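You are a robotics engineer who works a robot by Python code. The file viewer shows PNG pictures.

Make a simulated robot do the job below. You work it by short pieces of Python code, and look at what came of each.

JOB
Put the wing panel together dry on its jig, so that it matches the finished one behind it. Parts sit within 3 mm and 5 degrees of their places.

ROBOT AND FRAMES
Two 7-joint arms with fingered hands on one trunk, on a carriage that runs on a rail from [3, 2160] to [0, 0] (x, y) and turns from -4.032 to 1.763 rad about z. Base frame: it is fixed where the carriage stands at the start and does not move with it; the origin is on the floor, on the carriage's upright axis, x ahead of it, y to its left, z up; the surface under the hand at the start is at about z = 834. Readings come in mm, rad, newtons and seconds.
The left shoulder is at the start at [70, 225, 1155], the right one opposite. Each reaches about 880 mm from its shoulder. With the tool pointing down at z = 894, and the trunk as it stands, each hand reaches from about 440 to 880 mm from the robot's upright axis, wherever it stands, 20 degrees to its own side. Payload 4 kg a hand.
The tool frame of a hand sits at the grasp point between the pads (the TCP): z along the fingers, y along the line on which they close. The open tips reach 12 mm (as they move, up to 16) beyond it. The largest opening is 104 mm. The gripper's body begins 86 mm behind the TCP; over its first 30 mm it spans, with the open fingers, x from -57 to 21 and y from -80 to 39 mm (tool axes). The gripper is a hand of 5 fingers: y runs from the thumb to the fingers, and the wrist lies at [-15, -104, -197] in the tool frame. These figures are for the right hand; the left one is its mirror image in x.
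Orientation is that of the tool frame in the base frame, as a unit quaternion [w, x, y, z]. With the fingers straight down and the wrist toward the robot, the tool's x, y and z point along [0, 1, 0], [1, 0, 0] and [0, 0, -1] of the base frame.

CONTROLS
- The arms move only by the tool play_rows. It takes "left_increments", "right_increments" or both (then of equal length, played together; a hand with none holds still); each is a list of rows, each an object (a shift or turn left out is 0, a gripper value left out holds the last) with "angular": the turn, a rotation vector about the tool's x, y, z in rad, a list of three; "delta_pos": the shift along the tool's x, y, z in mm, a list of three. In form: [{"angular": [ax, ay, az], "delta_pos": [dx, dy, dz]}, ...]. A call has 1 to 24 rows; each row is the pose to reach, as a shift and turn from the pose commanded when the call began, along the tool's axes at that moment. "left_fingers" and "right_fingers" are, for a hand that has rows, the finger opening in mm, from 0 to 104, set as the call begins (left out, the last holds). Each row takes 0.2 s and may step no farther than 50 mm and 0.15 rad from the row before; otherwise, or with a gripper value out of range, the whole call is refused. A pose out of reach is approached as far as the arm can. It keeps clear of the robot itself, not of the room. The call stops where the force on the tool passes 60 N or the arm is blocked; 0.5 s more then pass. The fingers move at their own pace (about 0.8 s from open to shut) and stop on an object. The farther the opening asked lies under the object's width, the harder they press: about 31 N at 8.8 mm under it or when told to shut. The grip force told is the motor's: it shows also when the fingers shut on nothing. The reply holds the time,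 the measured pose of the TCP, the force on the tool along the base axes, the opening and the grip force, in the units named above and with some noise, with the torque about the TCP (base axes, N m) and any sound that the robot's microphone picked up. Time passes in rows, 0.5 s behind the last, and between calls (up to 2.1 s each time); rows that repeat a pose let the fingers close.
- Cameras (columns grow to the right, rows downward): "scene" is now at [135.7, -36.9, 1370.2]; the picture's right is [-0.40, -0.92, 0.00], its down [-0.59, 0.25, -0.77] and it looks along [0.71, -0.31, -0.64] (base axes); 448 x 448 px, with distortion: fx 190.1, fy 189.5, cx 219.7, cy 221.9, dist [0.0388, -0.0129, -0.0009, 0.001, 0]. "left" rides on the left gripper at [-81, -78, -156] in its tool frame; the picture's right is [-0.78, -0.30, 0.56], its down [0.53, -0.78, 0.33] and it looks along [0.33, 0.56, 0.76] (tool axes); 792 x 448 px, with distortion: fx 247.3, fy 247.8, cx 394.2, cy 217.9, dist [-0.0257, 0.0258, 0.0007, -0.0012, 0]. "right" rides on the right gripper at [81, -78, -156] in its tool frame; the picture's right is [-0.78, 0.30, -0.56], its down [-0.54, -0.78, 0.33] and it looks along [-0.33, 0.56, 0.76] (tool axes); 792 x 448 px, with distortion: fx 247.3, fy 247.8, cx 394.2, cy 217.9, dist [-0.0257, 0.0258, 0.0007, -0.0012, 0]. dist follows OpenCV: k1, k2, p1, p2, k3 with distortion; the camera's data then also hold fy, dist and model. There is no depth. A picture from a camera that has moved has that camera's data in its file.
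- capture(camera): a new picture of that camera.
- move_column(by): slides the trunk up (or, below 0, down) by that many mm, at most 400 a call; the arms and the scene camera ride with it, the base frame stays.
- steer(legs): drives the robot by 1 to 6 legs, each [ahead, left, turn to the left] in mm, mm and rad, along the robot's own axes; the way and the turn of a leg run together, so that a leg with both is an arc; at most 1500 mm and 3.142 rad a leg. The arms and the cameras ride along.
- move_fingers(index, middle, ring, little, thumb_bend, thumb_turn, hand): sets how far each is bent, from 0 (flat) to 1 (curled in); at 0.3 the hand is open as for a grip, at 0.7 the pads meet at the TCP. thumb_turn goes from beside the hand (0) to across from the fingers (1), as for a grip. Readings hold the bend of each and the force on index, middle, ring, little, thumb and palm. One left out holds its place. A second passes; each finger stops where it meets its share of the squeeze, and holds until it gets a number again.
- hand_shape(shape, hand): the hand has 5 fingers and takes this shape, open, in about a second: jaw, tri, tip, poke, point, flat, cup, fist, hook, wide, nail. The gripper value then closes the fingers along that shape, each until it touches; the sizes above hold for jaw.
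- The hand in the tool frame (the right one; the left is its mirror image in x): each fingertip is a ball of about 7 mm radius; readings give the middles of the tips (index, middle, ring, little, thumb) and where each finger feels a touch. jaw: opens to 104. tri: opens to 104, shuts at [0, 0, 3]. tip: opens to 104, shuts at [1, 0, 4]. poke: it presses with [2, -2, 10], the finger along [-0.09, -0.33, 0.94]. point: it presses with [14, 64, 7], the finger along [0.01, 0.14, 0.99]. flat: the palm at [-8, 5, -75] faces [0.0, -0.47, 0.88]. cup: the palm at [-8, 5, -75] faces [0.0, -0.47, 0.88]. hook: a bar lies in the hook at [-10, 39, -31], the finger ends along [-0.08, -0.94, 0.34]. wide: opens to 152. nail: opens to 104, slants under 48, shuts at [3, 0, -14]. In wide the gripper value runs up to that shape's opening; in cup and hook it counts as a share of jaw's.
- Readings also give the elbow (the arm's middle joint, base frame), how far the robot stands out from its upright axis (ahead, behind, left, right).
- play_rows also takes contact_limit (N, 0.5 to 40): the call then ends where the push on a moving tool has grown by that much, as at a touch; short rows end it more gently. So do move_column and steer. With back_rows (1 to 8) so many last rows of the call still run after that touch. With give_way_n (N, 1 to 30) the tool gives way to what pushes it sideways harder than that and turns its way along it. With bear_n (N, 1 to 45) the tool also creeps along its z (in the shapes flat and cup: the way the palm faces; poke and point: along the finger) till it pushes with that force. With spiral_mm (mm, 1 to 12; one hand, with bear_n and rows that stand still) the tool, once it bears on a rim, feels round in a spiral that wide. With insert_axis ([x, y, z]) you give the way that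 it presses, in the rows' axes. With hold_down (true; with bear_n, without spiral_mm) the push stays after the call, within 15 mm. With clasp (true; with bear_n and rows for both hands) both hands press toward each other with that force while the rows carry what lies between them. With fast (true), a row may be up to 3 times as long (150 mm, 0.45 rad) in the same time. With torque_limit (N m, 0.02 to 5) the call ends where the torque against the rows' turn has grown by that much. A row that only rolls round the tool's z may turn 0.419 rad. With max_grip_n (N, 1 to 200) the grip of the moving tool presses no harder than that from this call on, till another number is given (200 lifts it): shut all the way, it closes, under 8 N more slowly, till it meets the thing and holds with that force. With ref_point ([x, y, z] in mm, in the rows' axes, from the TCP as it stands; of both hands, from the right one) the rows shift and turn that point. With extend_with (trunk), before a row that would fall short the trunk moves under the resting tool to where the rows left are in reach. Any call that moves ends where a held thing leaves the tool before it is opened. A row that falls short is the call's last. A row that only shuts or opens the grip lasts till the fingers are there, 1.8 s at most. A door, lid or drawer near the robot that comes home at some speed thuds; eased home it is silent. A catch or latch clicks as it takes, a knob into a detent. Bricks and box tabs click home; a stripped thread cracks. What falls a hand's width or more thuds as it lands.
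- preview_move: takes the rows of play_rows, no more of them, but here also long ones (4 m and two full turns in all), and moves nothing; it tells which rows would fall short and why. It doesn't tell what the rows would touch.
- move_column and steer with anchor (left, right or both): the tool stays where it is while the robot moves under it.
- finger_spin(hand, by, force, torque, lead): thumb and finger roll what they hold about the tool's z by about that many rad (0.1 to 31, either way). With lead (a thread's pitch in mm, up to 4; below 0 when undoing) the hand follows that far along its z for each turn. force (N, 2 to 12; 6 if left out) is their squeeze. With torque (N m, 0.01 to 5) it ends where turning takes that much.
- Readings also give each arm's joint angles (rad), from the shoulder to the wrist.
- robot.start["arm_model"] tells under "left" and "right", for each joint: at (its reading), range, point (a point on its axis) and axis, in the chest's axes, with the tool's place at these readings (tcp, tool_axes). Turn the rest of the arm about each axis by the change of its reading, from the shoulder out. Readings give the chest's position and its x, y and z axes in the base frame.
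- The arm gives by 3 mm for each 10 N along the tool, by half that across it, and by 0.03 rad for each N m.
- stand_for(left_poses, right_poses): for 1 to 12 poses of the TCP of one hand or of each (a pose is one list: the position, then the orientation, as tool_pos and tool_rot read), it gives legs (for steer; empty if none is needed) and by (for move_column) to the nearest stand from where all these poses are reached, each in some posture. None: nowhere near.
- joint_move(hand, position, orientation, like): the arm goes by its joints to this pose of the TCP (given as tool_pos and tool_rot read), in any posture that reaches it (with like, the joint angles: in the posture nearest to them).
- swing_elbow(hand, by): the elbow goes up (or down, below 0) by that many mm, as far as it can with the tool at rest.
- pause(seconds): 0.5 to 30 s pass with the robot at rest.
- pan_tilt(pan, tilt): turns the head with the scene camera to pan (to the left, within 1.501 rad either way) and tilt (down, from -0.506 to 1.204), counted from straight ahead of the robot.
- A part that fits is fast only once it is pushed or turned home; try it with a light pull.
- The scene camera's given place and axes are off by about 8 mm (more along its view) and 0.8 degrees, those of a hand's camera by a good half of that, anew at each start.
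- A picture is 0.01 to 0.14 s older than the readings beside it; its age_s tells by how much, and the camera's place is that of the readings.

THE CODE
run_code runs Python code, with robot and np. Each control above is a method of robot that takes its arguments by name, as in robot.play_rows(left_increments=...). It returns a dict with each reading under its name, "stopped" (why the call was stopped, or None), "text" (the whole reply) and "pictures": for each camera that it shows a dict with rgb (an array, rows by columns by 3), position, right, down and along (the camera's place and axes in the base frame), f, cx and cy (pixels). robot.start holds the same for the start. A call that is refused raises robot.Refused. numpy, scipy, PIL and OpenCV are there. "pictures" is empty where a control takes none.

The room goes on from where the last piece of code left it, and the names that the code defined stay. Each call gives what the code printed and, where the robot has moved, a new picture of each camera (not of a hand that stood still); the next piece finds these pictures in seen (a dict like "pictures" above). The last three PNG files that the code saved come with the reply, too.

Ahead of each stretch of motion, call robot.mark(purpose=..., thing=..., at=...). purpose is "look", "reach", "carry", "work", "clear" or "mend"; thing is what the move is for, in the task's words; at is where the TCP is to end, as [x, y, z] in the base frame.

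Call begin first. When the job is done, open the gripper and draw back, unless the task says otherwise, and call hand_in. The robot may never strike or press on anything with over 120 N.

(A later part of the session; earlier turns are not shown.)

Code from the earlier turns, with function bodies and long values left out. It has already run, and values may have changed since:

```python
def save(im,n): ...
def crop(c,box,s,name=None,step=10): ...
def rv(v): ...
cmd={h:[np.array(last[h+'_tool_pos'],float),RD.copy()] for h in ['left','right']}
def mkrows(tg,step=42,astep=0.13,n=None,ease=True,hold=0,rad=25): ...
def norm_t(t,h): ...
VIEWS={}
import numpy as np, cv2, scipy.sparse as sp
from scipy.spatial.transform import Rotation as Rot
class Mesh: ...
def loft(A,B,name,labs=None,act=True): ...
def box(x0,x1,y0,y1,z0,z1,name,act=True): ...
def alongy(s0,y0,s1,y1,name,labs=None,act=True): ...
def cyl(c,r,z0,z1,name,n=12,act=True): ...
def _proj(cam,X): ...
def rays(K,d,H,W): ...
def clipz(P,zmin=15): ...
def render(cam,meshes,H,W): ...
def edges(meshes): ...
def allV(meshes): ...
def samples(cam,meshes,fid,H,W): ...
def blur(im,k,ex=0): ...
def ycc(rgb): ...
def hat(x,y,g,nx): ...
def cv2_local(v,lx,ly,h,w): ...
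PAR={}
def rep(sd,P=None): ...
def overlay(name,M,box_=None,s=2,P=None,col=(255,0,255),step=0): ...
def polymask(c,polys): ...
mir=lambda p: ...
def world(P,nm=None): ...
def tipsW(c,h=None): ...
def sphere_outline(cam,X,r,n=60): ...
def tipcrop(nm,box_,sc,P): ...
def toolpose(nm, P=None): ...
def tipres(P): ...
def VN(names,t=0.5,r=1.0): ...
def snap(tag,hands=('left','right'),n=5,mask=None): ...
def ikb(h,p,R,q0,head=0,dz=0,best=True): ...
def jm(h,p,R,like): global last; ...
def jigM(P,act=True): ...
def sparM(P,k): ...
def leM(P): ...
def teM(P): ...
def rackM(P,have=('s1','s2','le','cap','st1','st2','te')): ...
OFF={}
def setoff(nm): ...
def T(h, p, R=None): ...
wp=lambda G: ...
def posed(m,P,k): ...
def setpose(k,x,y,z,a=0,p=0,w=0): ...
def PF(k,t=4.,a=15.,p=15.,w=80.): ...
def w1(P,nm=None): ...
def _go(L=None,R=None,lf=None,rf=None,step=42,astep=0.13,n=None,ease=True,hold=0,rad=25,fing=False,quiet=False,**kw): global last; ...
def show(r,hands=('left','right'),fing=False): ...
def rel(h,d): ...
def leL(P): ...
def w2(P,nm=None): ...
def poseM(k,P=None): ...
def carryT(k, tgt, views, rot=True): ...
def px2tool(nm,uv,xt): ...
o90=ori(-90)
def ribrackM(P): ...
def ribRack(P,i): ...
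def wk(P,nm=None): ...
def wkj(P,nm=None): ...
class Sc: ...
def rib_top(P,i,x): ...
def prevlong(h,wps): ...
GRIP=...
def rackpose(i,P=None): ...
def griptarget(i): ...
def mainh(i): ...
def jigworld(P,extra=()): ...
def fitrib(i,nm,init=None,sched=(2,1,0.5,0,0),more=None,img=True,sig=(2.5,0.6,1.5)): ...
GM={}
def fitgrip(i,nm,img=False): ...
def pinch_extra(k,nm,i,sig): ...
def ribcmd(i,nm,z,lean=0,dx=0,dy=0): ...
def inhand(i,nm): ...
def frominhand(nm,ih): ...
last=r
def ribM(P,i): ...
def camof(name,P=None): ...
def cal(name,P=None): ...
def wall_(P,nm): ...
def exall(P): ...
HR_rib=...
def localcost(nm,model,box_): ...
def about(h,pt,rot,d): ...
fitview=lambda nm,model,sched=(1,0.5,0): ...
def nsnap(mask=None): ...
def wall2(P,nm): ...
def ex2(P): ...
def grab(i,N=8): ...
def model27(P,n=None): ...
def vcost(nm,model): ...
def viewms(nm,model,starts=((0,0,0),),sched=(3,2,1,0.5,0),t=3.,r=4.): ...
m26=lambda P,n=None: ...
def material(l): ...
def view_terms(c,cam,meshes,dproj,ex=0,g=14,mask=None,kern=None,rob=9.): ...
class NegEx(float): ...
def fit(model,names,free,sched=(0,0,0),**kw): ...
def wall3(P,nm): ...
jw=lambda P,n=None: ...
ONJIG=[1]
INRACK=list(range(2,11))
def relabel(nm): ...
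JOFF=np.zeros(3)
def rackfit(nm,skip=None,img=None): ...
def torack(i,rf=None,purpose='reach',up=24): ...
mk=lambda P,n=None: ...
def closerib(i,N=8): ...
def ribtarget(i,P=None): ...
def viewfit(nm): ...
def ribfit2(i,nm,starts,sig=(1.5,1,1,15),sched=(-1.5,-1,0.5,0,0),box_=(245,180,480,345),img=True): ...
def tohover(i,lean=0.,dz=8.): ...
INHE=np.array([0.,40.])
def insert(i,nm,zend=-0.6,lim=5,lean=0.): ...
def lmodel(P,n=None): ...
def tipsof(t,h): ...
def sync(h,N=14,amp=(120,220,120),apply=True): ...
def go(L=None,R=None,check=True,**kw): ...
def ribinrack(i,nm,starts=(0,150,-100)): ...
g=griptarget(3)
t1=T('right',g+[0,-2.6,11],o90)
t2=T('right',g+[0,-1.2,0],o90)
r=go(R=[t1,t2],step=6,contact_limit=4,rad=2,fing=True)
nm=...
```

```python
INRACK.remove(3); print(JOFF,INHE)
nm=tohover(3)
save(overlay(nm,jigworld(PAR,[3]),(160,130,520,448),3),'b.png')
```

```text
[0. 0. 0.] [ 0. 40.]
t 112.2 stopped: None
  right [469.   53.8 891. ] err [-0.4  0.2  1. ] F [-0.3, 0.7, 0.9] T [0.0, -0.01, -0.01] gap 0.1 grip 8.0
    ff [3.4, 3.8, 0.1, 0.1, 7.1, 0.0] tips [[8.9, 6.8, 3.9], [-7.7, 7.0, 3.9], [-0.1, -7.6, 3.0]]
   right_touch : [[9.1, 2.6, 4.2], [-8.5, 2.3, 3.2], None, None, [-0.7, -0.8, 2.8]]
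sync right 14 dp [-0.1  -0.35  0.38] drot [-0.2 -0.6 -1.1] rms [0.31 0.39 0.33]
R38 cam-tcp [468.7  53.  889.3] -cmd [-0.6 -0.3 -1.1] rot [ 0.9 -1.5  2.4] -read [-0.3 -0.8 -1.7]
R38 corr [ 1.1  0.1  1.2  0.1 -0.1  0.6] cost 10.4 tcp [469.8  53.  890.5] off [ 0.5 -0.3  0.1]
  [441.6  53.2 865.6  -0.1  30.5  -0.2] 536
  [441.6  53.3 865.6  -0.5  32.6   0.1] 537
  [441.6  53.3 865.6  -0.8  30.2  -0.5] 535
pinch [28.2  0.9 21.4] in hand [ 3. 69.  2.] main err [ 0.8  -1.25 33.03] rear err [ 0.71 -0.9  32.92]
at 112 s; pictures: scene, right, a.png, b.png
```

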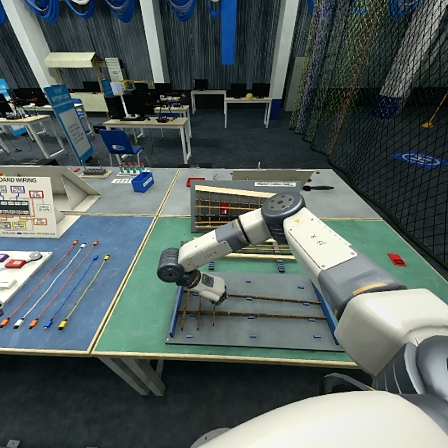

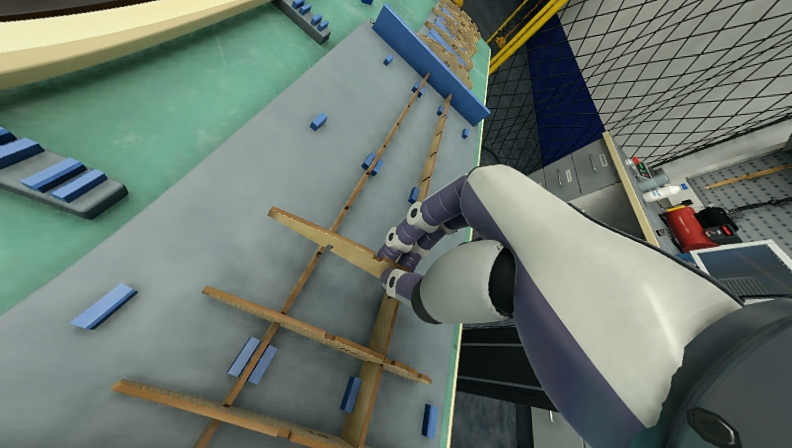

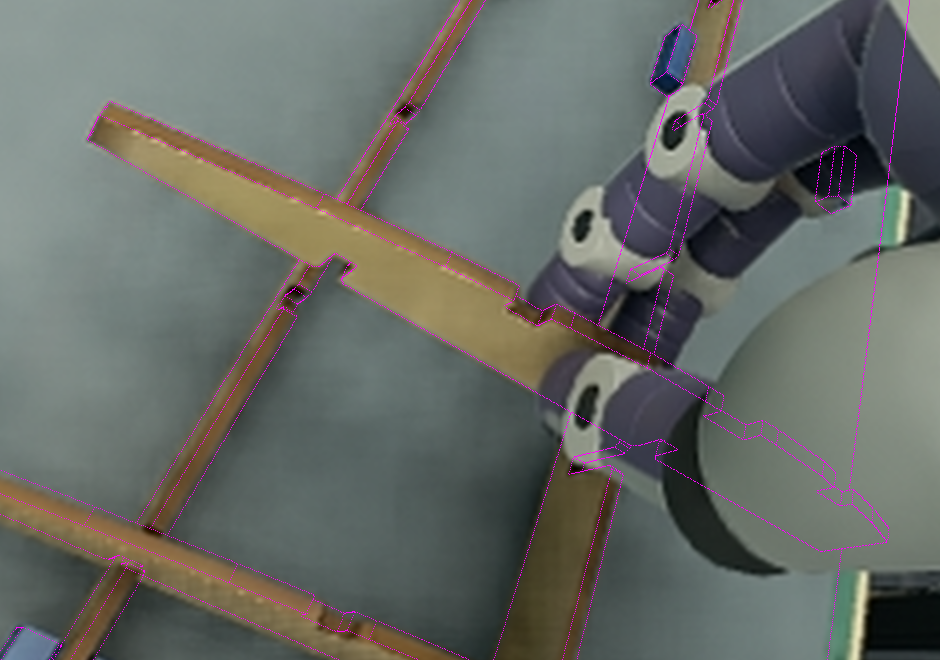

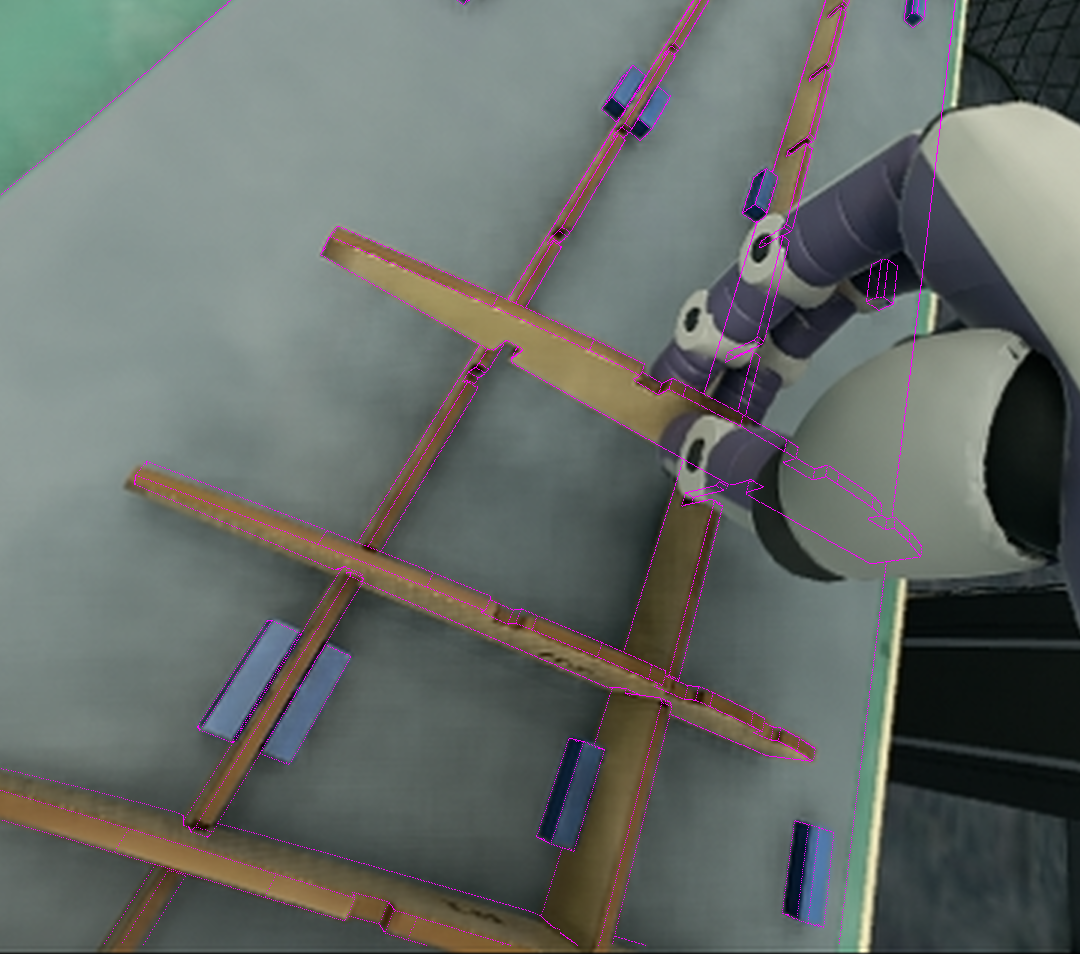

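```python
def mk(P,n=None):
    return jigworld(P,[3] if n=='R38' else [])
mk.perview=True
F={}
for k_ in('B1','B2'): F.update({k_+'_x':3,k_+'_y':3,k_+'_z':4,k_+'_a':30,k_+'_p':100,k_+'_w':30})
F.update({'S1_x':1,'S1_y':1,'S1_w':50,'S2_x':1,'S2_y':1,'S2_w':50}); F.update(VN(['R34','R38'],2,3.))
sd=fit(mk,['R34','R38'],F,sched=(-1,0.5,0,0,0),neff=100,verbose=False,g=20); rep(sd)
save(overlay('R38',mk(PAR,'R38'),(180,270,450,448),4),'a.png')
```

```text
B1_x 441.28(0.12), B1_y 154.78(0.12), B1_z 833.49(0.29), B1_a -15.46(0.93), B1_p 3.83(3.26), B1_w 5.13(3.43), B2_x 442.13(0.18), B2_y 105.01(0.14), B2_z 835.20(0.42), B2_a 2.95(1.55), B2_p 27.16(5.15), B2_w -40.16(5.33), S1_x 441.30(0.22), S1_y -70.24(0.17), S1_w -7.02(11.51), S2_x 507.38(0.14), S2_y -71.77(0.12), S2_w -4.48(11.33), R34.tx 0.76(0.09), R34.ty 0.72(0.04), R34.tz 0.20(0.06), R34.rx 0.93(0.23), R34.ry -0.63(0.42), R34.rz -1.29(0.20), R38.tx 1.36(0.08), R38.ty 0.28(0.06), R38.tz 1.33(0.06), R38.rx 0.21(0.22), R38.ry 0.58(0.33), R38.rz 0.74(0.17)
at 112 s; pictures: a.png
```

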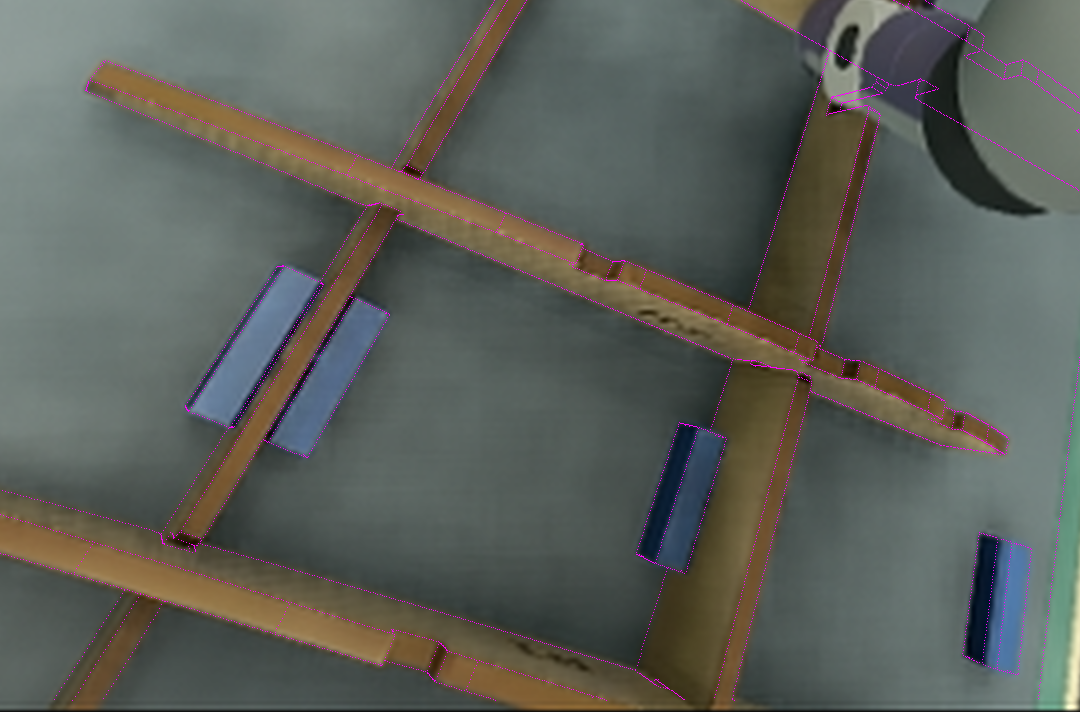

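```python
kv={k:PAR[k] for k in F}; ims=[]
tg,yw=ribtarget(2)
for hyp,(z,w) in {'seated':(0,0),'tilt':(2.4,-42)}.items():
  for v in ('R34','R38'):
    setpose('B2',tg[0],tg[1],PAR['B1_z']*0+tg[2]+z,yw,10,w)
    m=lambda P,n=None: mk(P,v)
    sd=fit(m,[v],{'B2_x':3,'B2_y':3,'B2_a':40,'B2_p':100},sched=(-1.5,-1,0.5,0,0),neff=100,verbose=False,g=20)
    bx=(195,275,440,395) if v=='R38' else (245,180,430,300)
    p,R=poseM('B2');p1,R1_=poseM('S1');p2,R2_=poseM('S2')
    print(hyp,v,np.round([PAR['B2_'+a] for a in 'xyzapw'],1),round(localcost(v,m,bx)),'main',(p+R@[0,0,8]-(p1+R1_@[0,175,8])).round(1),'rear',(p+R@[75.9,0,8]-(p2+R2_@[0,175/np.cos(.0576),8])).round(1))
    if v=='R38': ims.append(overlay(v,m(PAR),(195,275,440,395),4.4))
PAR.update(kv); save(np.vstack(ims),'a.png')
save(np.vstack([crop(VIEWS['R38'],(250,300,310,335),16),crop(VIEWS['R38'],(350,345,410,380),16)]),'b.png')
```

```text
seated R34 [442.5 103.8 832.7 -19.6  42.2   0. ] 204 main [ 1.  -1.3  0.1] rear [ 0.8 -1.3 -0. ]
seated R38 [441.7 104.7 832.7  -2.9  29.6   0. ] 437 main [ 0.1 -0.3  0.1] rear [ 0.  1. -0.]
tilt R34 [442.1 104.9 835.1   4.4  26.6 -42. ] 192 main [ 0.3 -0.1  2.5] rear [0.  1.7 5.5]
tilt R38 [442.2 105.  835.1   3.4  28.  -42. ] 352 main [0.3 0.  2.5] rear [0.1 1.7 5.5]
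at 112 s; pictures: a.png, b.png
```

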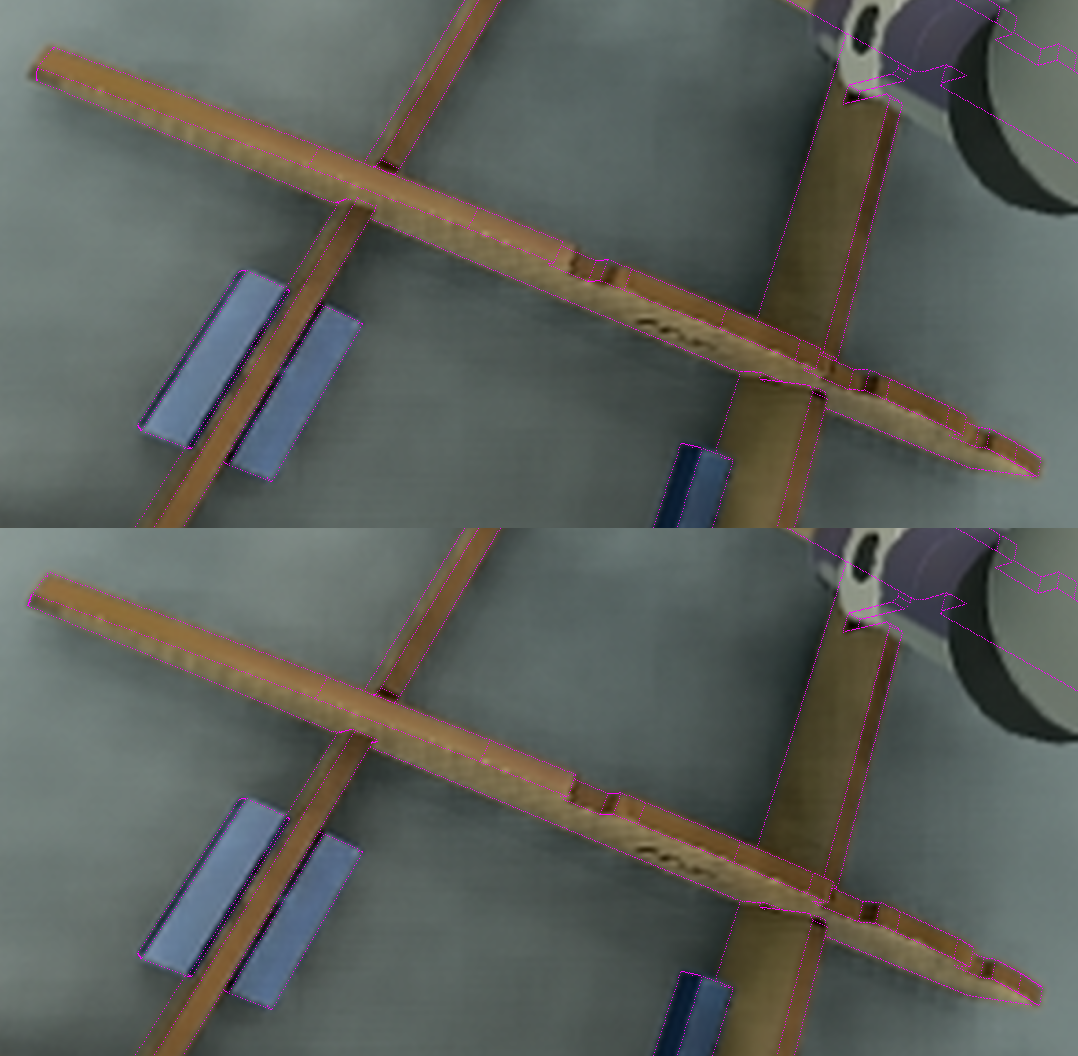

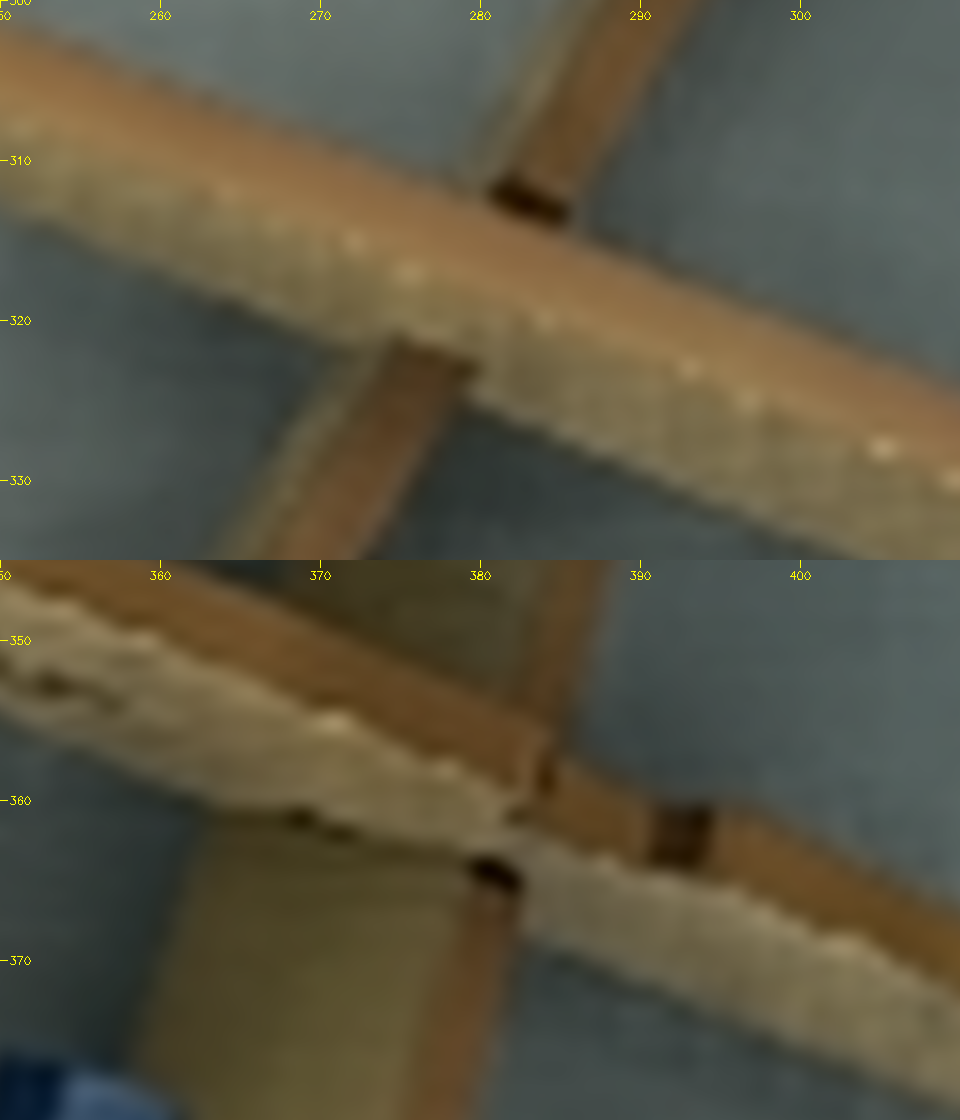

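```python
def sparfit(nm,i=None):
    c=VIEWS[nm]; full=c['mask']; m=full.copy(); cv2.line(m,(255,198),(470,330),0,30); c['mask']=m
    F={'S1_x':.5,'S1_y':.7,'S1_w':30,'S2_x':.5,'S2_y':.7,'S2_w':30}; F.update(VN([nm],2,3.))
    sd=fit(jw,[nm],F,sched=(0.5,0,0),neff=100,verbose=False,g=20); c['mask']=full; setoff(nm); rep({k:v for k,v in sd.items() if k[0]=='S'})
sparfit('R38'); print(ribtarget(3))
ribfit2(3,'R38',[[PAR['B3_'+a] for a in 'xyzapw']],sig=(1.,0.8,0.8,6))
save(np.vstack([overlay('R38',jigworld(PAR,[3]),(290,190,400,270),9),]),'b.png')
```

```text
S1_x 441.28(0.23), S1_y -70.00(0.18), S1_w -6.96(11.92), S2_x 507.37(0.18), S2_y -71.77(0.15), S2_w -3.80(13.60)
(array([441.534,  55.009, 832.716]), np.float64(-24.30164571587372))
  [441.8  53.5 865.8  -0.3  32.3   0.5] 281
pinch [28.2  1.  21.5] in hand [ 3. 71.  2.] main err [ 0.41 -1.77 33.2 ] rear err [ 0.23 -0.01 33.  ]
at 112 s; pictures: a.png, b.png
```

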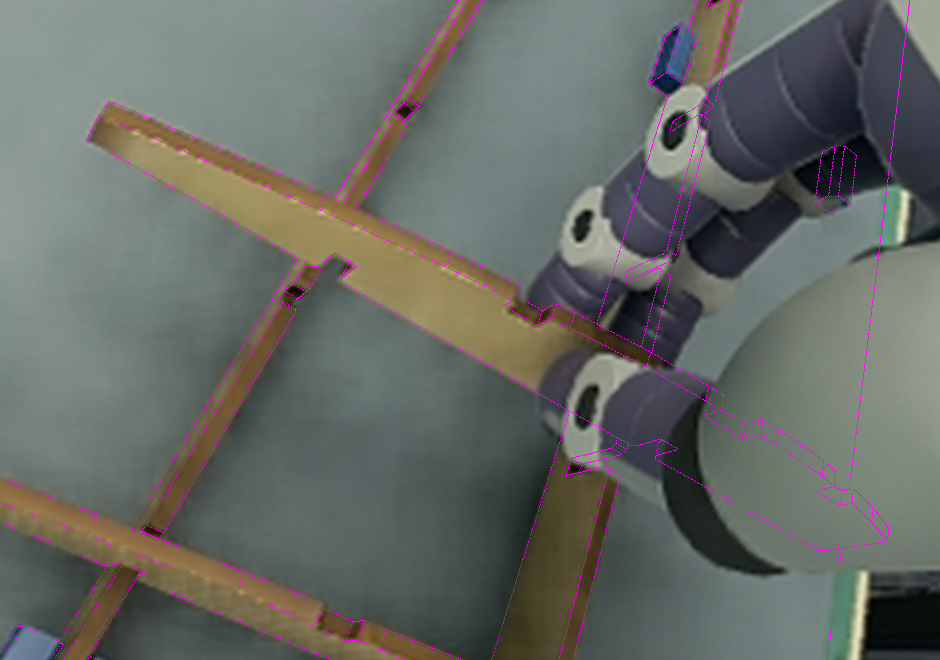

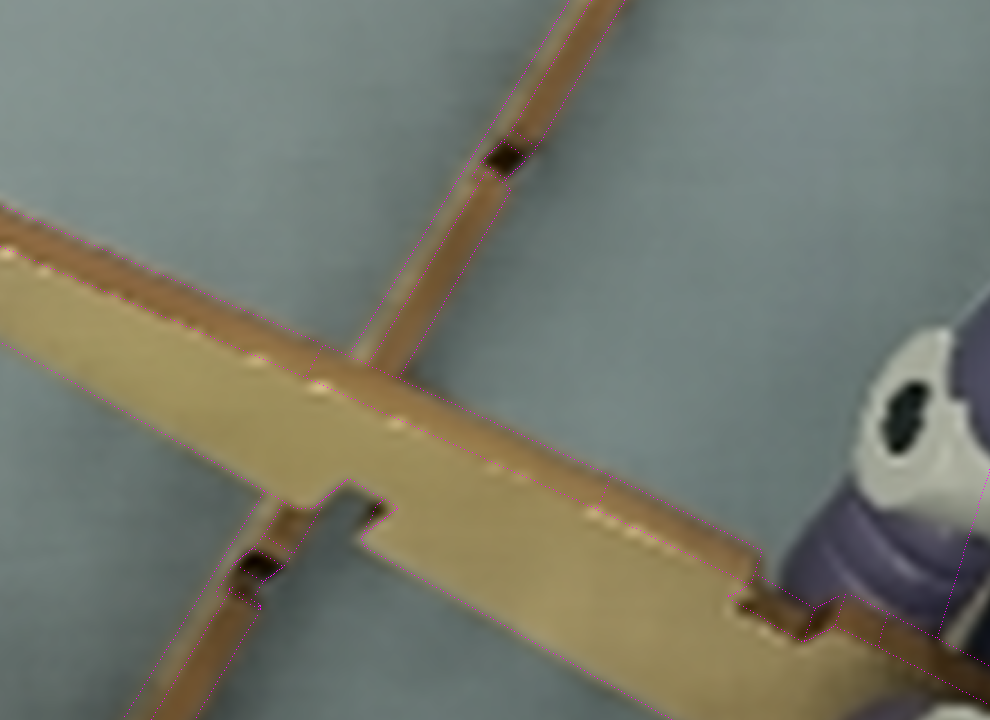

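```python
def ribfit2(i,nm,starts,sig=(1.5,1,1,15),sched=(-1.5,-1,0.5,0,0),box_=(245,180,480,345),img=True):
    k='B%d'%i; best=None; model=lambda P,n=None: jigworld(P,[i] if i not in ONJIG else [])
    def lmodel(P,n=None):
        M=jigM(P,False)+posed(sparM(P,1),P,'S1')+posed(sparM(P,2),P,'S2')
        for j in ONJIG:
            if abs(j-i)==1: M+=posed(ribM(P,j),P,'B%d'%j)
        for m in M: m.act=False
        return M+posed(ribM(P,i),P,k)
    for s_ in starts:
        setpose(k,*s_); F={k+'_x':5,k+'_y':5,k+'_z':5,k+'_a':80,k+'_p':100,k+'_w':60}
        ex=pinch_extra(k,nm,i,sig) if sig else None
        sd=fit(lmodel,[nm],F,sched=sched,neff=100,verbose=False,extra=ex,g=20)
        cost=localcost(nm,model,box_); v=[PAR[k+'_'+a] for a in 'xyzapw']; print(' ',np.round(v,1),round(cost))
        if best is None or cost<best[0]: best=(cost,v,sd)
    setpose(k,*best[1]); p,R=poseM(k); s=(5.5-i)*50; d=PAR['d0']+PAR['d1']*1e-3*s
    p1,R1_=poseM('S1');p2,R2_=poseM('S2'); tp,tR=toolpose(nm)
    print('pinch',(R.T@(tp+tR@np.array([0,-0.7,3.4])-p)).round(1),'in hand',(Rot.from_matrix((tR@o90.T).T@R).as_euler('ZXY')*1e3).round(0),'main err',(p+R@[0,0,8]-(p1+R1_@[0,s,8])).round(2),'rear err',(p+R@[d,0,8]-(p2+R2_@[0,s/np.cos(.0576),8])).round(2))
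    if img: save(overlay(nm,model(PAR),box_,4),'a.png')
nm=insert(3,'R38',zend=-0.8,lim=5,lean=0)
```

```text
t 115.1 stopped: None
  right [468.4  54.  857.7] err [-0.6 -0.9  1.2] F [-0.14, 0.06, 0.19] T [0.01, -0.03, 0.01] gap 0.5 grip 8.0
    ff [2.6, 3.0, 0.0, 0.1, 5.7, 0.0] tips [[8.2, 5.8, 3.0], [-8.3, 5.9, 3.3], [-0.3, -5.5, 1.8]]
   right_touch : [[7.5, 2.1, 2.9], [-8.0, 1.7, 3.1], None, None, [0.1, -0.6, 2.7]]
sync right 14 dp [0.12 0.08 0.01] drot [0.1 0.  0.4] rms [0.38 0.44 0.33]
R39 cam-tcp [470.   54.3 857.5] -cmd [ 1.  -0.6  0.9] rot [-2.4 -0.1  0.1] -read [ 1.6  0.3 -0.2]
R39 corr [-0.9 -0.2 -0.2  0.9 -3.   1.8] cost 9.9 tcp [469.7  54.1 856.9] off [ 0.7 -0.9  0.3]
  [441.4  54.2 832.4 -23.  -12.2  -5.7] 325
  [441.4  54.5 832.4 -24.7  -7.1  -6.2] 325
pinch [28.5  0.7 20.9] in hand [ 5. 62. -2.] main err [-0.08 -0.66 -0.19] rear err [-0.28 -0.56  0.06]
at 115 s; pictures: scene, right, a.png
```

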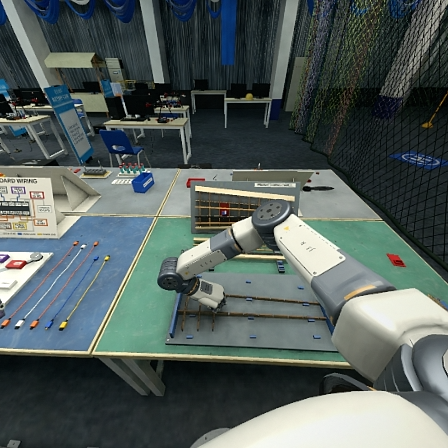

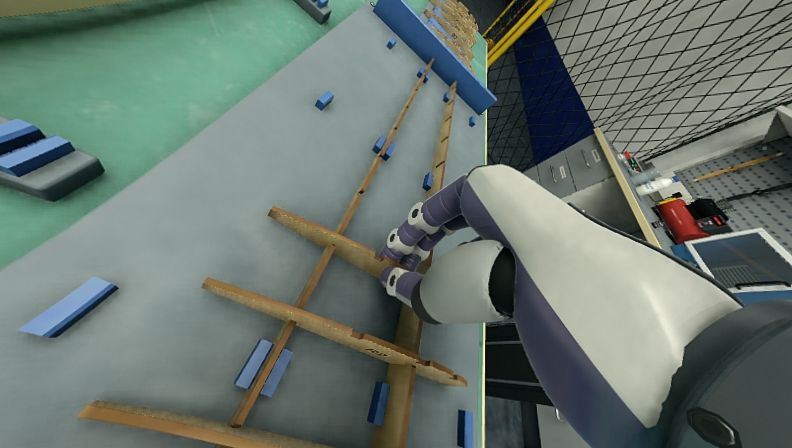

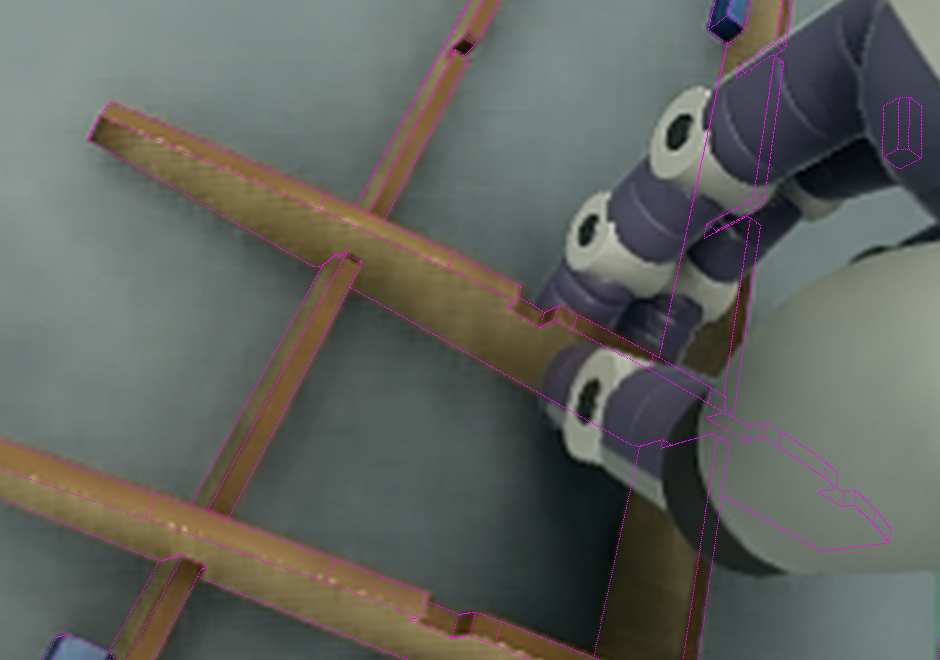

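```python
robot.mark(purpose='clear',thing='rib R3',at=cmd['right'][0].tolist())
r=go(R=rel('right',[0,0,0]),rf=8,n=1,quiet=True); ONJIG.append(3)
p=cmd['right'][0]; hov=np.array([540.5,104.8,874.])-OFF['right'][0]*0.5
robot.mark(purpose='mend',thing='rib R2',at=hov.tolist())
r=go(R=[(p+[0,0,24],None),(np.r_[hov[0]-25,hov[1]-10,883],o90),(hov,o90)],step=40,rad=12,fing=True)
nm=nsnap(); c=VIEWS[nm]
sd=fit(jw,[nm],VN([nm],2,3.),sched=(-2.5,-1.5,-1,0.5,0),neff=100,verbose=False); setoff(nm); print(vcost(nm,jw),toolpose(nm)[0],OFF['right'][0])
save(overlay(nm,jigworld(PAR),(280,150,560,448),3.4),'a.png')
```

```text
sync right 14 dp [ 0.12  0.3  -0.15] drot [ 1.3 -0.5  0.2] rms [0.49 0.4  0.58]
t 117.6 stopped: None
  right [538.4 104.7 874.5] err [-1.8 -0.5  0.7] F [0.6, 0.1, 0.0] T [0.02, 0.02, 0.05] gap 7.8 grip 0.0
    ff [0.0, 0.0, 0.0, 0.0, 0.1, 0.1] tips [[9.0, 10.8, 3.3], [-8.8, 11.4, 4.7], [0.0, -12.3, 3.2]]
sync right 14 dp [ 0.13 -0.04  0.03] drot [-1.6 -0.2 -0.7] rms [0.49 0.51 0.58]
R40 cam-tcp [539.5 103.4 874. ] -cmd [-0.8 -1.8  0.1] rot [-5.5  3.1  0.4] -read [ 1.1 -1.3 -0.5]
10.25974202900152 [540.271 103.633 873.725] [-0.034 -1.573 -0.135]
at 118 s; pictures: scene, right, a.png
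```

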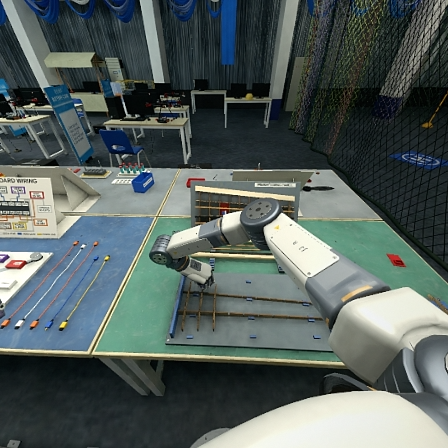

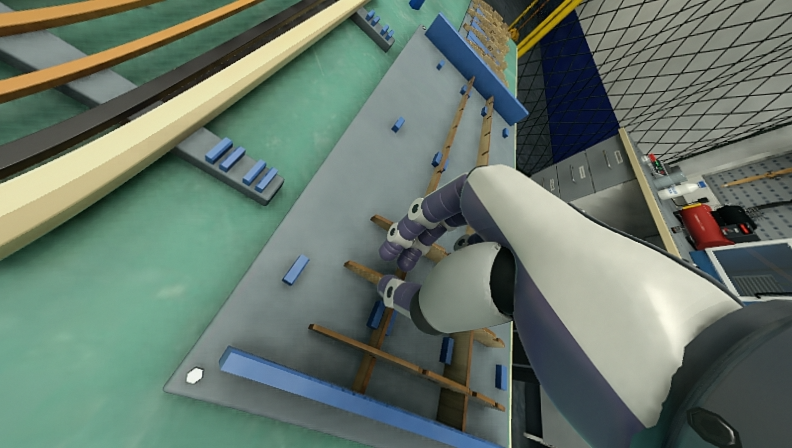

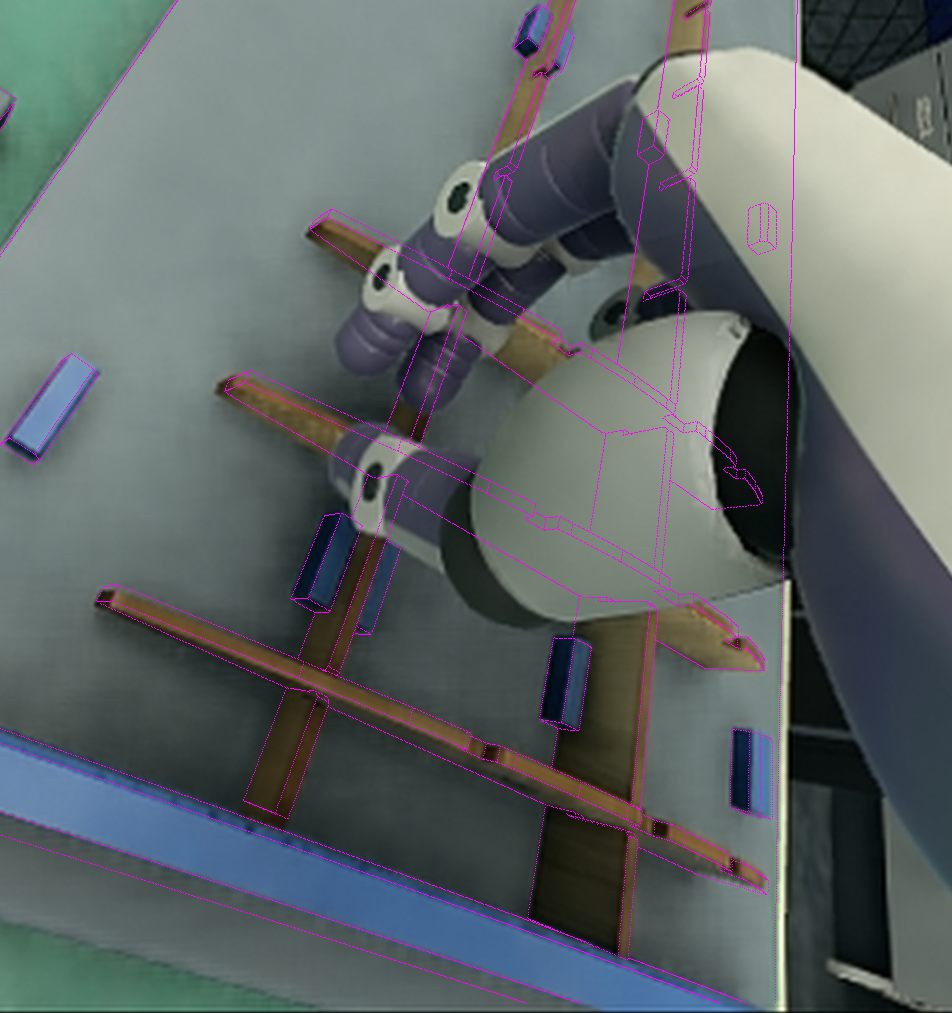

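```python
PAR['S2_y']=-70.; 
for i_ in (1,2,3):
    tg,yw=ribtarget(i_); setpose('B%d'%i_,tg[0],tg[1],tg[2],yw,0,0)
F={'S1_x':.5,'S1_y':1,'S1_w':30,'S2_x':.5,'S2_y':1,'S2_w':30}; F.update(VN([nm],2,3.))
for k_ in('B1','B2','B3'): F.update({k_+'_x':1,k_+'_y':1.5,k_+'_a':20,k_+'_p':60})
sd=fit(jw,[nm],F,sched=(-1,0.5,0,0,0),neff=100,verbose=False,g=20); rep(sd); print(vcost(nm,jw))
sd=fit(jw,[nm],{'B2_x':1,'B2_y':1.5,'B2_a':20,'B2_p':60,'B2_z':3,'B2_w':40},sched=(0.5,0,0,0),neff=100,verbose=False,g=20); rep(sd); print(vcost(nm,jw))
save(overlay(nm,jigworld(PAR),(290,190,520,420),4.4),'a.png')
```

```text
S1_x 441.64(0.22), S1_y -69.98(0.16), S1_w -5.93(10.48), S2_x 507.68(0.27), S2_y -69.68(0.25), S2_w -1.22(21.89), R40.tx 0.87(0.05), R40.ty 0.05(0.04), R40.tz -0.29(0.05), R40.rx 1.16(0.20), R40.ry 0.28(0.21), R40.rz -0.36(0.13), B1_x 441.19(0.63), B1_y 152.79(0.23), B1_a -10.21(2.07), B1_p 38.50(7.90), B2_x 441.65(0.28), B2_y 104.67(0.54), B2_a -5.24(3.64), B2_p 4.75(26.38), B3_x 441.54(0.35), B3_y 55.00(1.24), B3_a -1.95(11.36), B3_p -9.66(43.04)
10.342274147947277
B2_x 441.66(0.78), B2_y 104.72(0.62), B2_a -5.90(6.45), B2_p 2.32(26.12), B2_z 832.72(0.96), B2_w 0.87(14.29)
10.340103889447299
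at 118 s; pictures: a.png
```

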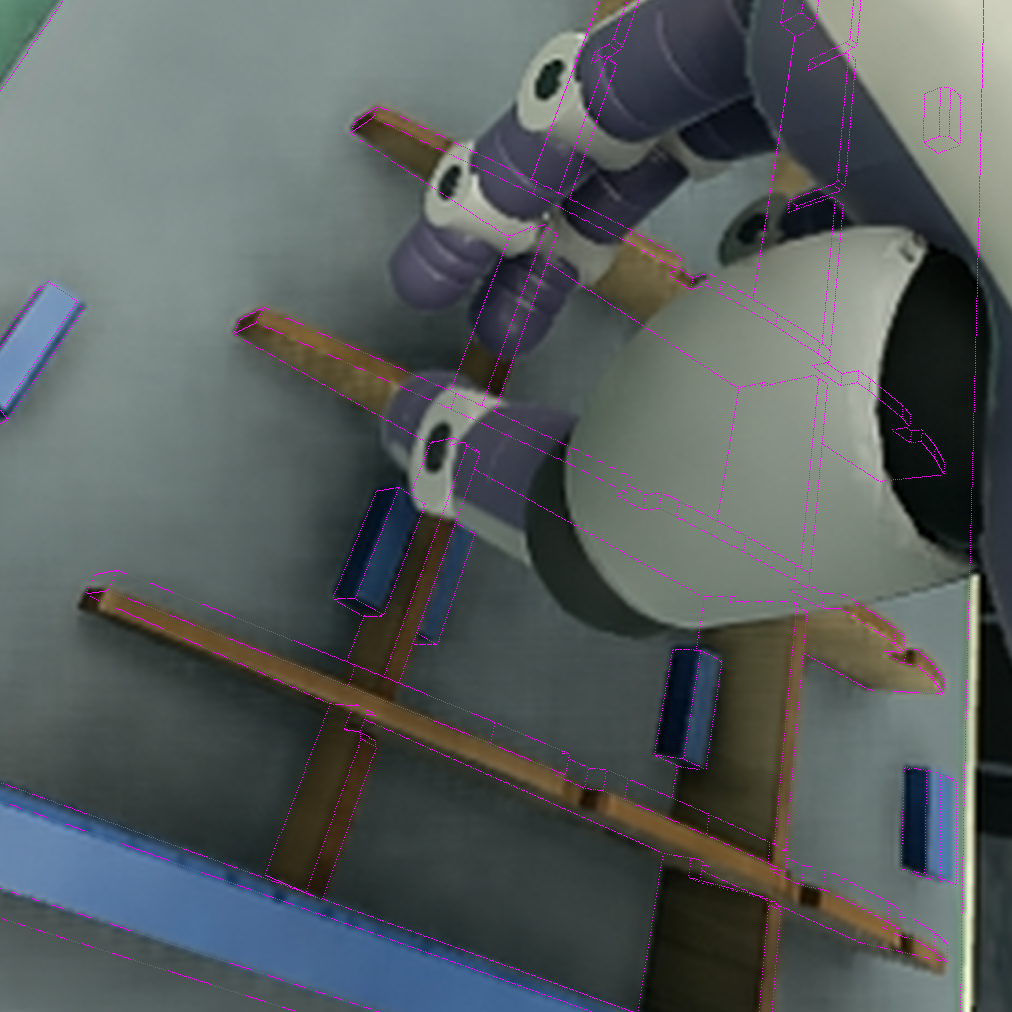

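```python
tg,yw=ribtarget(1); setpose('B1',tg[0],tg[1],tg[2],yw,-10,0)
sd=fit(jw,[nm],{'B1_x':1,'B1_y':.5,'B1_a':10,'B1_p':60},sched=(0.5,0,0,0),neff=100,verbose=False,g=20); rep(sd); print(vcost(nm,jw))
ROFF=np.array([-0.4,-1.,-0.6]); JOFF=np.array([0.5,-0.6,0.]); INHE=np.array([3.,65.])
def torack(i,rf=None,purpose='reach',up=24):
    p=cmd['right'][0]; g=griptarget(i)-ROFF; zt=891.
    robot.mark(purpose=purpose,thing='rib R%d'%i,at=g.tolist())
    w=[(np.r_[p[:2],p[2]+up],None),(np.r_[p[0],p[1]-12,zt+4],None)] if up else []
    r=go(R=w+[(np.r_[g[0],g[1]+30,zt],o90),(g+[0,0,23],o90)],step=45,rad=18,rf=rf)
    nm=nsnap(); rackfit(nm,img='a.png'); print('grip target',griptarget(i).round(1)); return nm
nm=torack(4,up=12)
```

```text
B1_x 441.50(0.19), B1_y 154.70(0.20), B1_a -4.81(1.22), B1_p 5.20(7.14)
10.029559302983674
t 121.0 stopped: None
  right [ 468.4 -427.   871.5] err [ 0.3 -0.1 -2.3] F [0.0, 0.5, -0.3] T [-0.01, -0.04, -0.03] gap 7.8 grip 0.1
sync right 14 dp [ 0.3  -0.05 -0.44] drot [ 0.2 -0.5  0.7] rms [0.44 0.49 0.6 ]
R41 cam-tcp [ 468.5 -428.5  871.7] -cmd [ 0.1 -1.6 -1.7] rot [1.3 1.4 2.1] -read [ 0.1 -1.5  0.2]
R41 corr [ 0.3  2.1 -1.5 -4.3  1.4 -0.6] cost 9.5 tcp [ 468.5 -427.   870.6] off [ 0.1 -0.1 -2.7]
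grip target [ 467.7 -427.9  850.2]
at 121 s; pictures: scene, right, a.png
```

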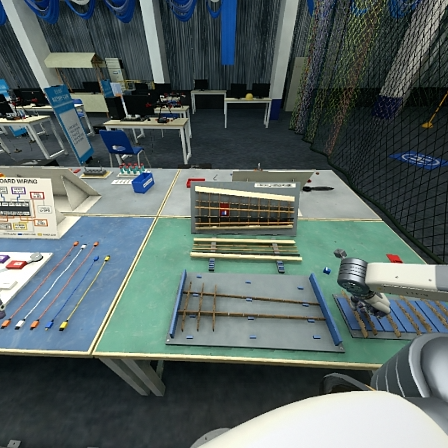

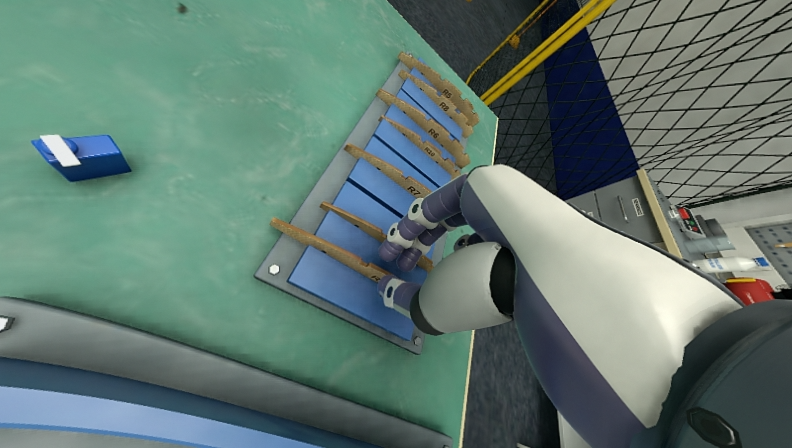

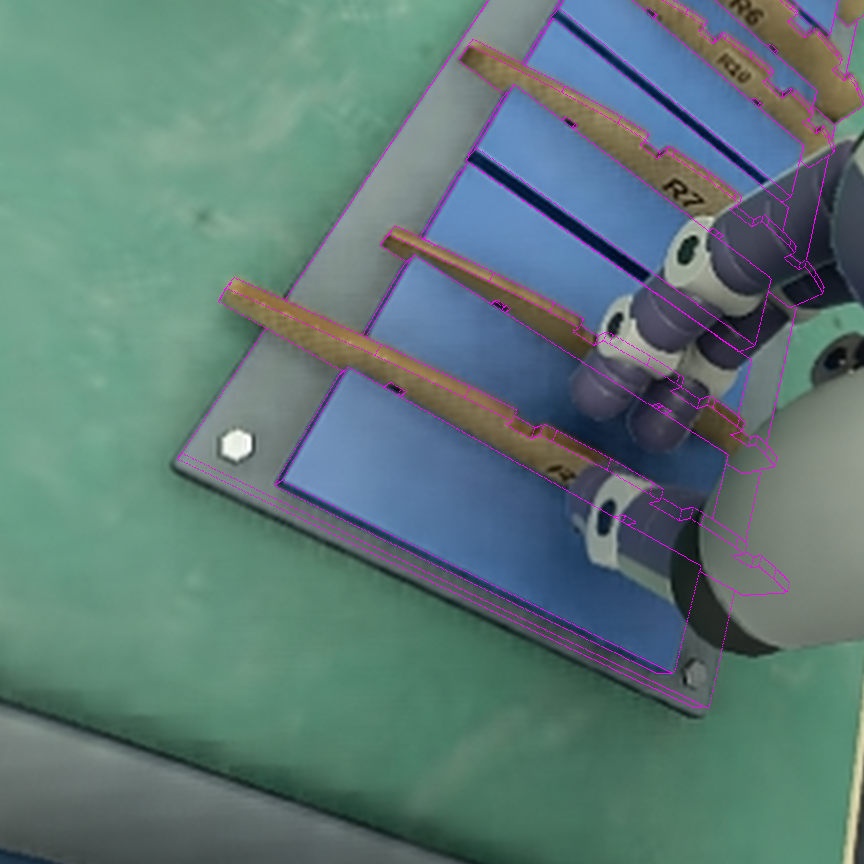

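```python
def grab(i,N=8,dy=0.):
    o=OFF['right'][0]; off=np.r_[0.5*(o[:2]+ROFF[:2]),0.25*o[2]+0.75*ROFF[2]]
    t=(griptarget(i)+[0,dy,0]-off,o90); p=cmd['right'][0]
    robot.mark(purpose='reach',thing='rib R%d'%i,at=t[0].tolist())
    r=go(R=[(np.r_[t[0][:2],max(min(p[2]-1,t[0][2]+18),t[0][2]+13)],o90),t],step=6,contact_limit=4,rad=2,quiet=True)
    if r['stopped']: show(r,['right']); return None
    r=go(R=rel('right',[0,0,0]),rf=0,n=1,max_grip_n=N,fing=True)
    nm=nsnap(); rackfit(nm,skip=i); tp,tR=toolpose(nm); g=tp+tR@np.array([0,-0.7,3.4])-rackpose(i)
    GM[i]=(np.array([g[0],0,g[2]]),np.array([0,0,Rot.from_matrix((tR@o90.T).T).as_euler('ZXY')[2]*1e3])); print('grip at',g.round(1),GM[i][1].round(1),'top',rib_top(PAR,i,[g[0]-8.5,g[0],g[0]+8.5]).round(1)); return nm
def tohover(i,lean=0.,dz=8.):
    tg,yw=ribtarget(i); g=GM[i][0]; Rr=rv([0,0,yw*1e-3])@rv([lean*1e-3,0,0])
    Rh=Rr@(rv([0,0,INHE[0]*1e-3])@rv([INHE[1]*1e-3,0,0])).T@o90
    tcp=tg+[0,0,max(mainh(i),14)+dz]+Rr@(g+[0,0.8,-0.4])-Rh@np.array([0,-0.7,3.4]); hov=tcp-JOFF
    robot.mark(purpose='carry',thing='rib R%d'%i,at=hov.tolist())
    p=cmd['right'][0]; zt=833+47+g[2]+3.4-JOFF[2]
    r=go(R=[rel('right',[0,0,22]),(np.r_[p[0],p[1]+20,zt+2],None),(np.r_[hov[0],max(hov[1]-15,-290),zt],Rh),(hov,Rh)],step=45,rad=18,fing=True)
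    nm=nsnap(HR_rib); viewfit(nm); sparfit(nm)
    tp,tR=toolpose(nm); starts=[]
    for da in (0,-50,50):
        Rr=tR@o90.T@rv([0,0,(INHE[0]+da)*1e-3])@rv([INHE[1]*1e-3,0,0]); starts.append(list(tp+tR@np.array([0,-0.7,3.4])-Rr@(g+[0,0.5,0]))+list(Rot.from_matrix(Rr).as_euler('ZXY')*1e3))
    ribfit2(i,nm,starts,sig=(1.,0.8,0.8,6)); return nm
nm=grab(4)
if nm and GM[4][0][2]<GRIP[4][1]+1.5 and min(last['right_finger forces'][:2])>1.5:
    INRACK.remove(4); nm=tohover(4)
```

```text
sync right 14 dp [-0.18  0.08  0.03] drot [-0.2  0.9 -0.5] rms [0.48 0.51 0.61]
t 123.7 stopped: None
  right [ 467.6 -427.9  851.4] err [-0.1 -0.6  0.1] F [-0.06, -0.23, -0.04] T [-0.03, -0.01, -0.02] gap 0.2 grip 7.9
    ff [4.2, 3.3, 0.0, 0.0, 7.2, 0.1] tips [[9.2, 6.0, 4.7], [-8.2, 5.9, 4.0], [0.2, -7.8, 2.6]]
   right_touch : [[9.1, 1.3, 4.2], [-7.5, 1.9, 4.2], None, None, [0.2, -2.0, 3.2]]
sync right 14 dp [-0.25  0.11 -0.04] drot [1.  0.1 1. ] rms [0.38 0.33 0.53]
R42 cam-tcp [ 467.9 -428.5  849.6] -cmd [ 0.5 -1.4 -1.6] rot [-2.7 -2.2 -0.4] -read [ 0.3 -0.6 -1.8]
R42 corr [-0.2  0.1  0.3 -1.6  1.2  0.8] cost 8.7 tcp [ 467.6 -428.7  850.2] off [ 0.2 -1.5 -1.1]
grip at [25.9 -0.7 20.6] [0. 0. 0.] top [28.2 27.5 26.5]
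t 126.7 stopped: None
  right [467.1   4.6 886.7] err [-0.1 -1.5 -0.5] F [0.1, -0.3, -1.2] T [0.0, 0.01, 0.03] gap 0.2 grip 8.0
    ff [4.0, 3.9, 0.1, 0.0, 7.8, 0.0] tips [[8.8, 4.2, 3.5], [-8.2, 5.9, 4.0], [0.2, -7.8, 2.6]]
   right_touch : [[9.3, 0.1, 3.0], [-7.1, 1.3, 2.7], None, None, [0.3, -1.8, 2.4]]
sync right 14 dp [ 0.24 -0.71 -0.04] drot [ 0.3  1.6 -1.4] rms [0.27 0.45 0.6 ]
R43 cam-tcp [466.2   3.5 886.2] -cmd [-1.2 -1.8 -0.9] rot [-2.4  0.3 -1.5] -read [-0.9 -1.1 -0.5]
R43 corr [ 2.2  0.3 -0.9 -1.7 -0.2  0.5] cost 11.9 tcp [468.5   3.5 885.4] off [ 1.1 -1.8 -1.7]
S1_x 441.45(0.24), S1_y -70.47(0.26), S1_w -1.67(12.24), S2_x 507.37(0.18), S2_y -70.37(0.11), S2_w -2.63(13.58)
  [442.5   3.3 862.   22.8  10.7   1.6] 488
  [442.5   3.3 862.1  23.4  11.6   1.9] 489
  [442.5   3.3 862.   23.   11.9   1.6] 488
pinch [25.9  0.2 20.5] in hand [24. 78. -0.] main err [ 0.93 -1.29 29.42] rear err [ 0.93  0.22 29.18]
at 127 s; pictures: scene, right, a.png
```

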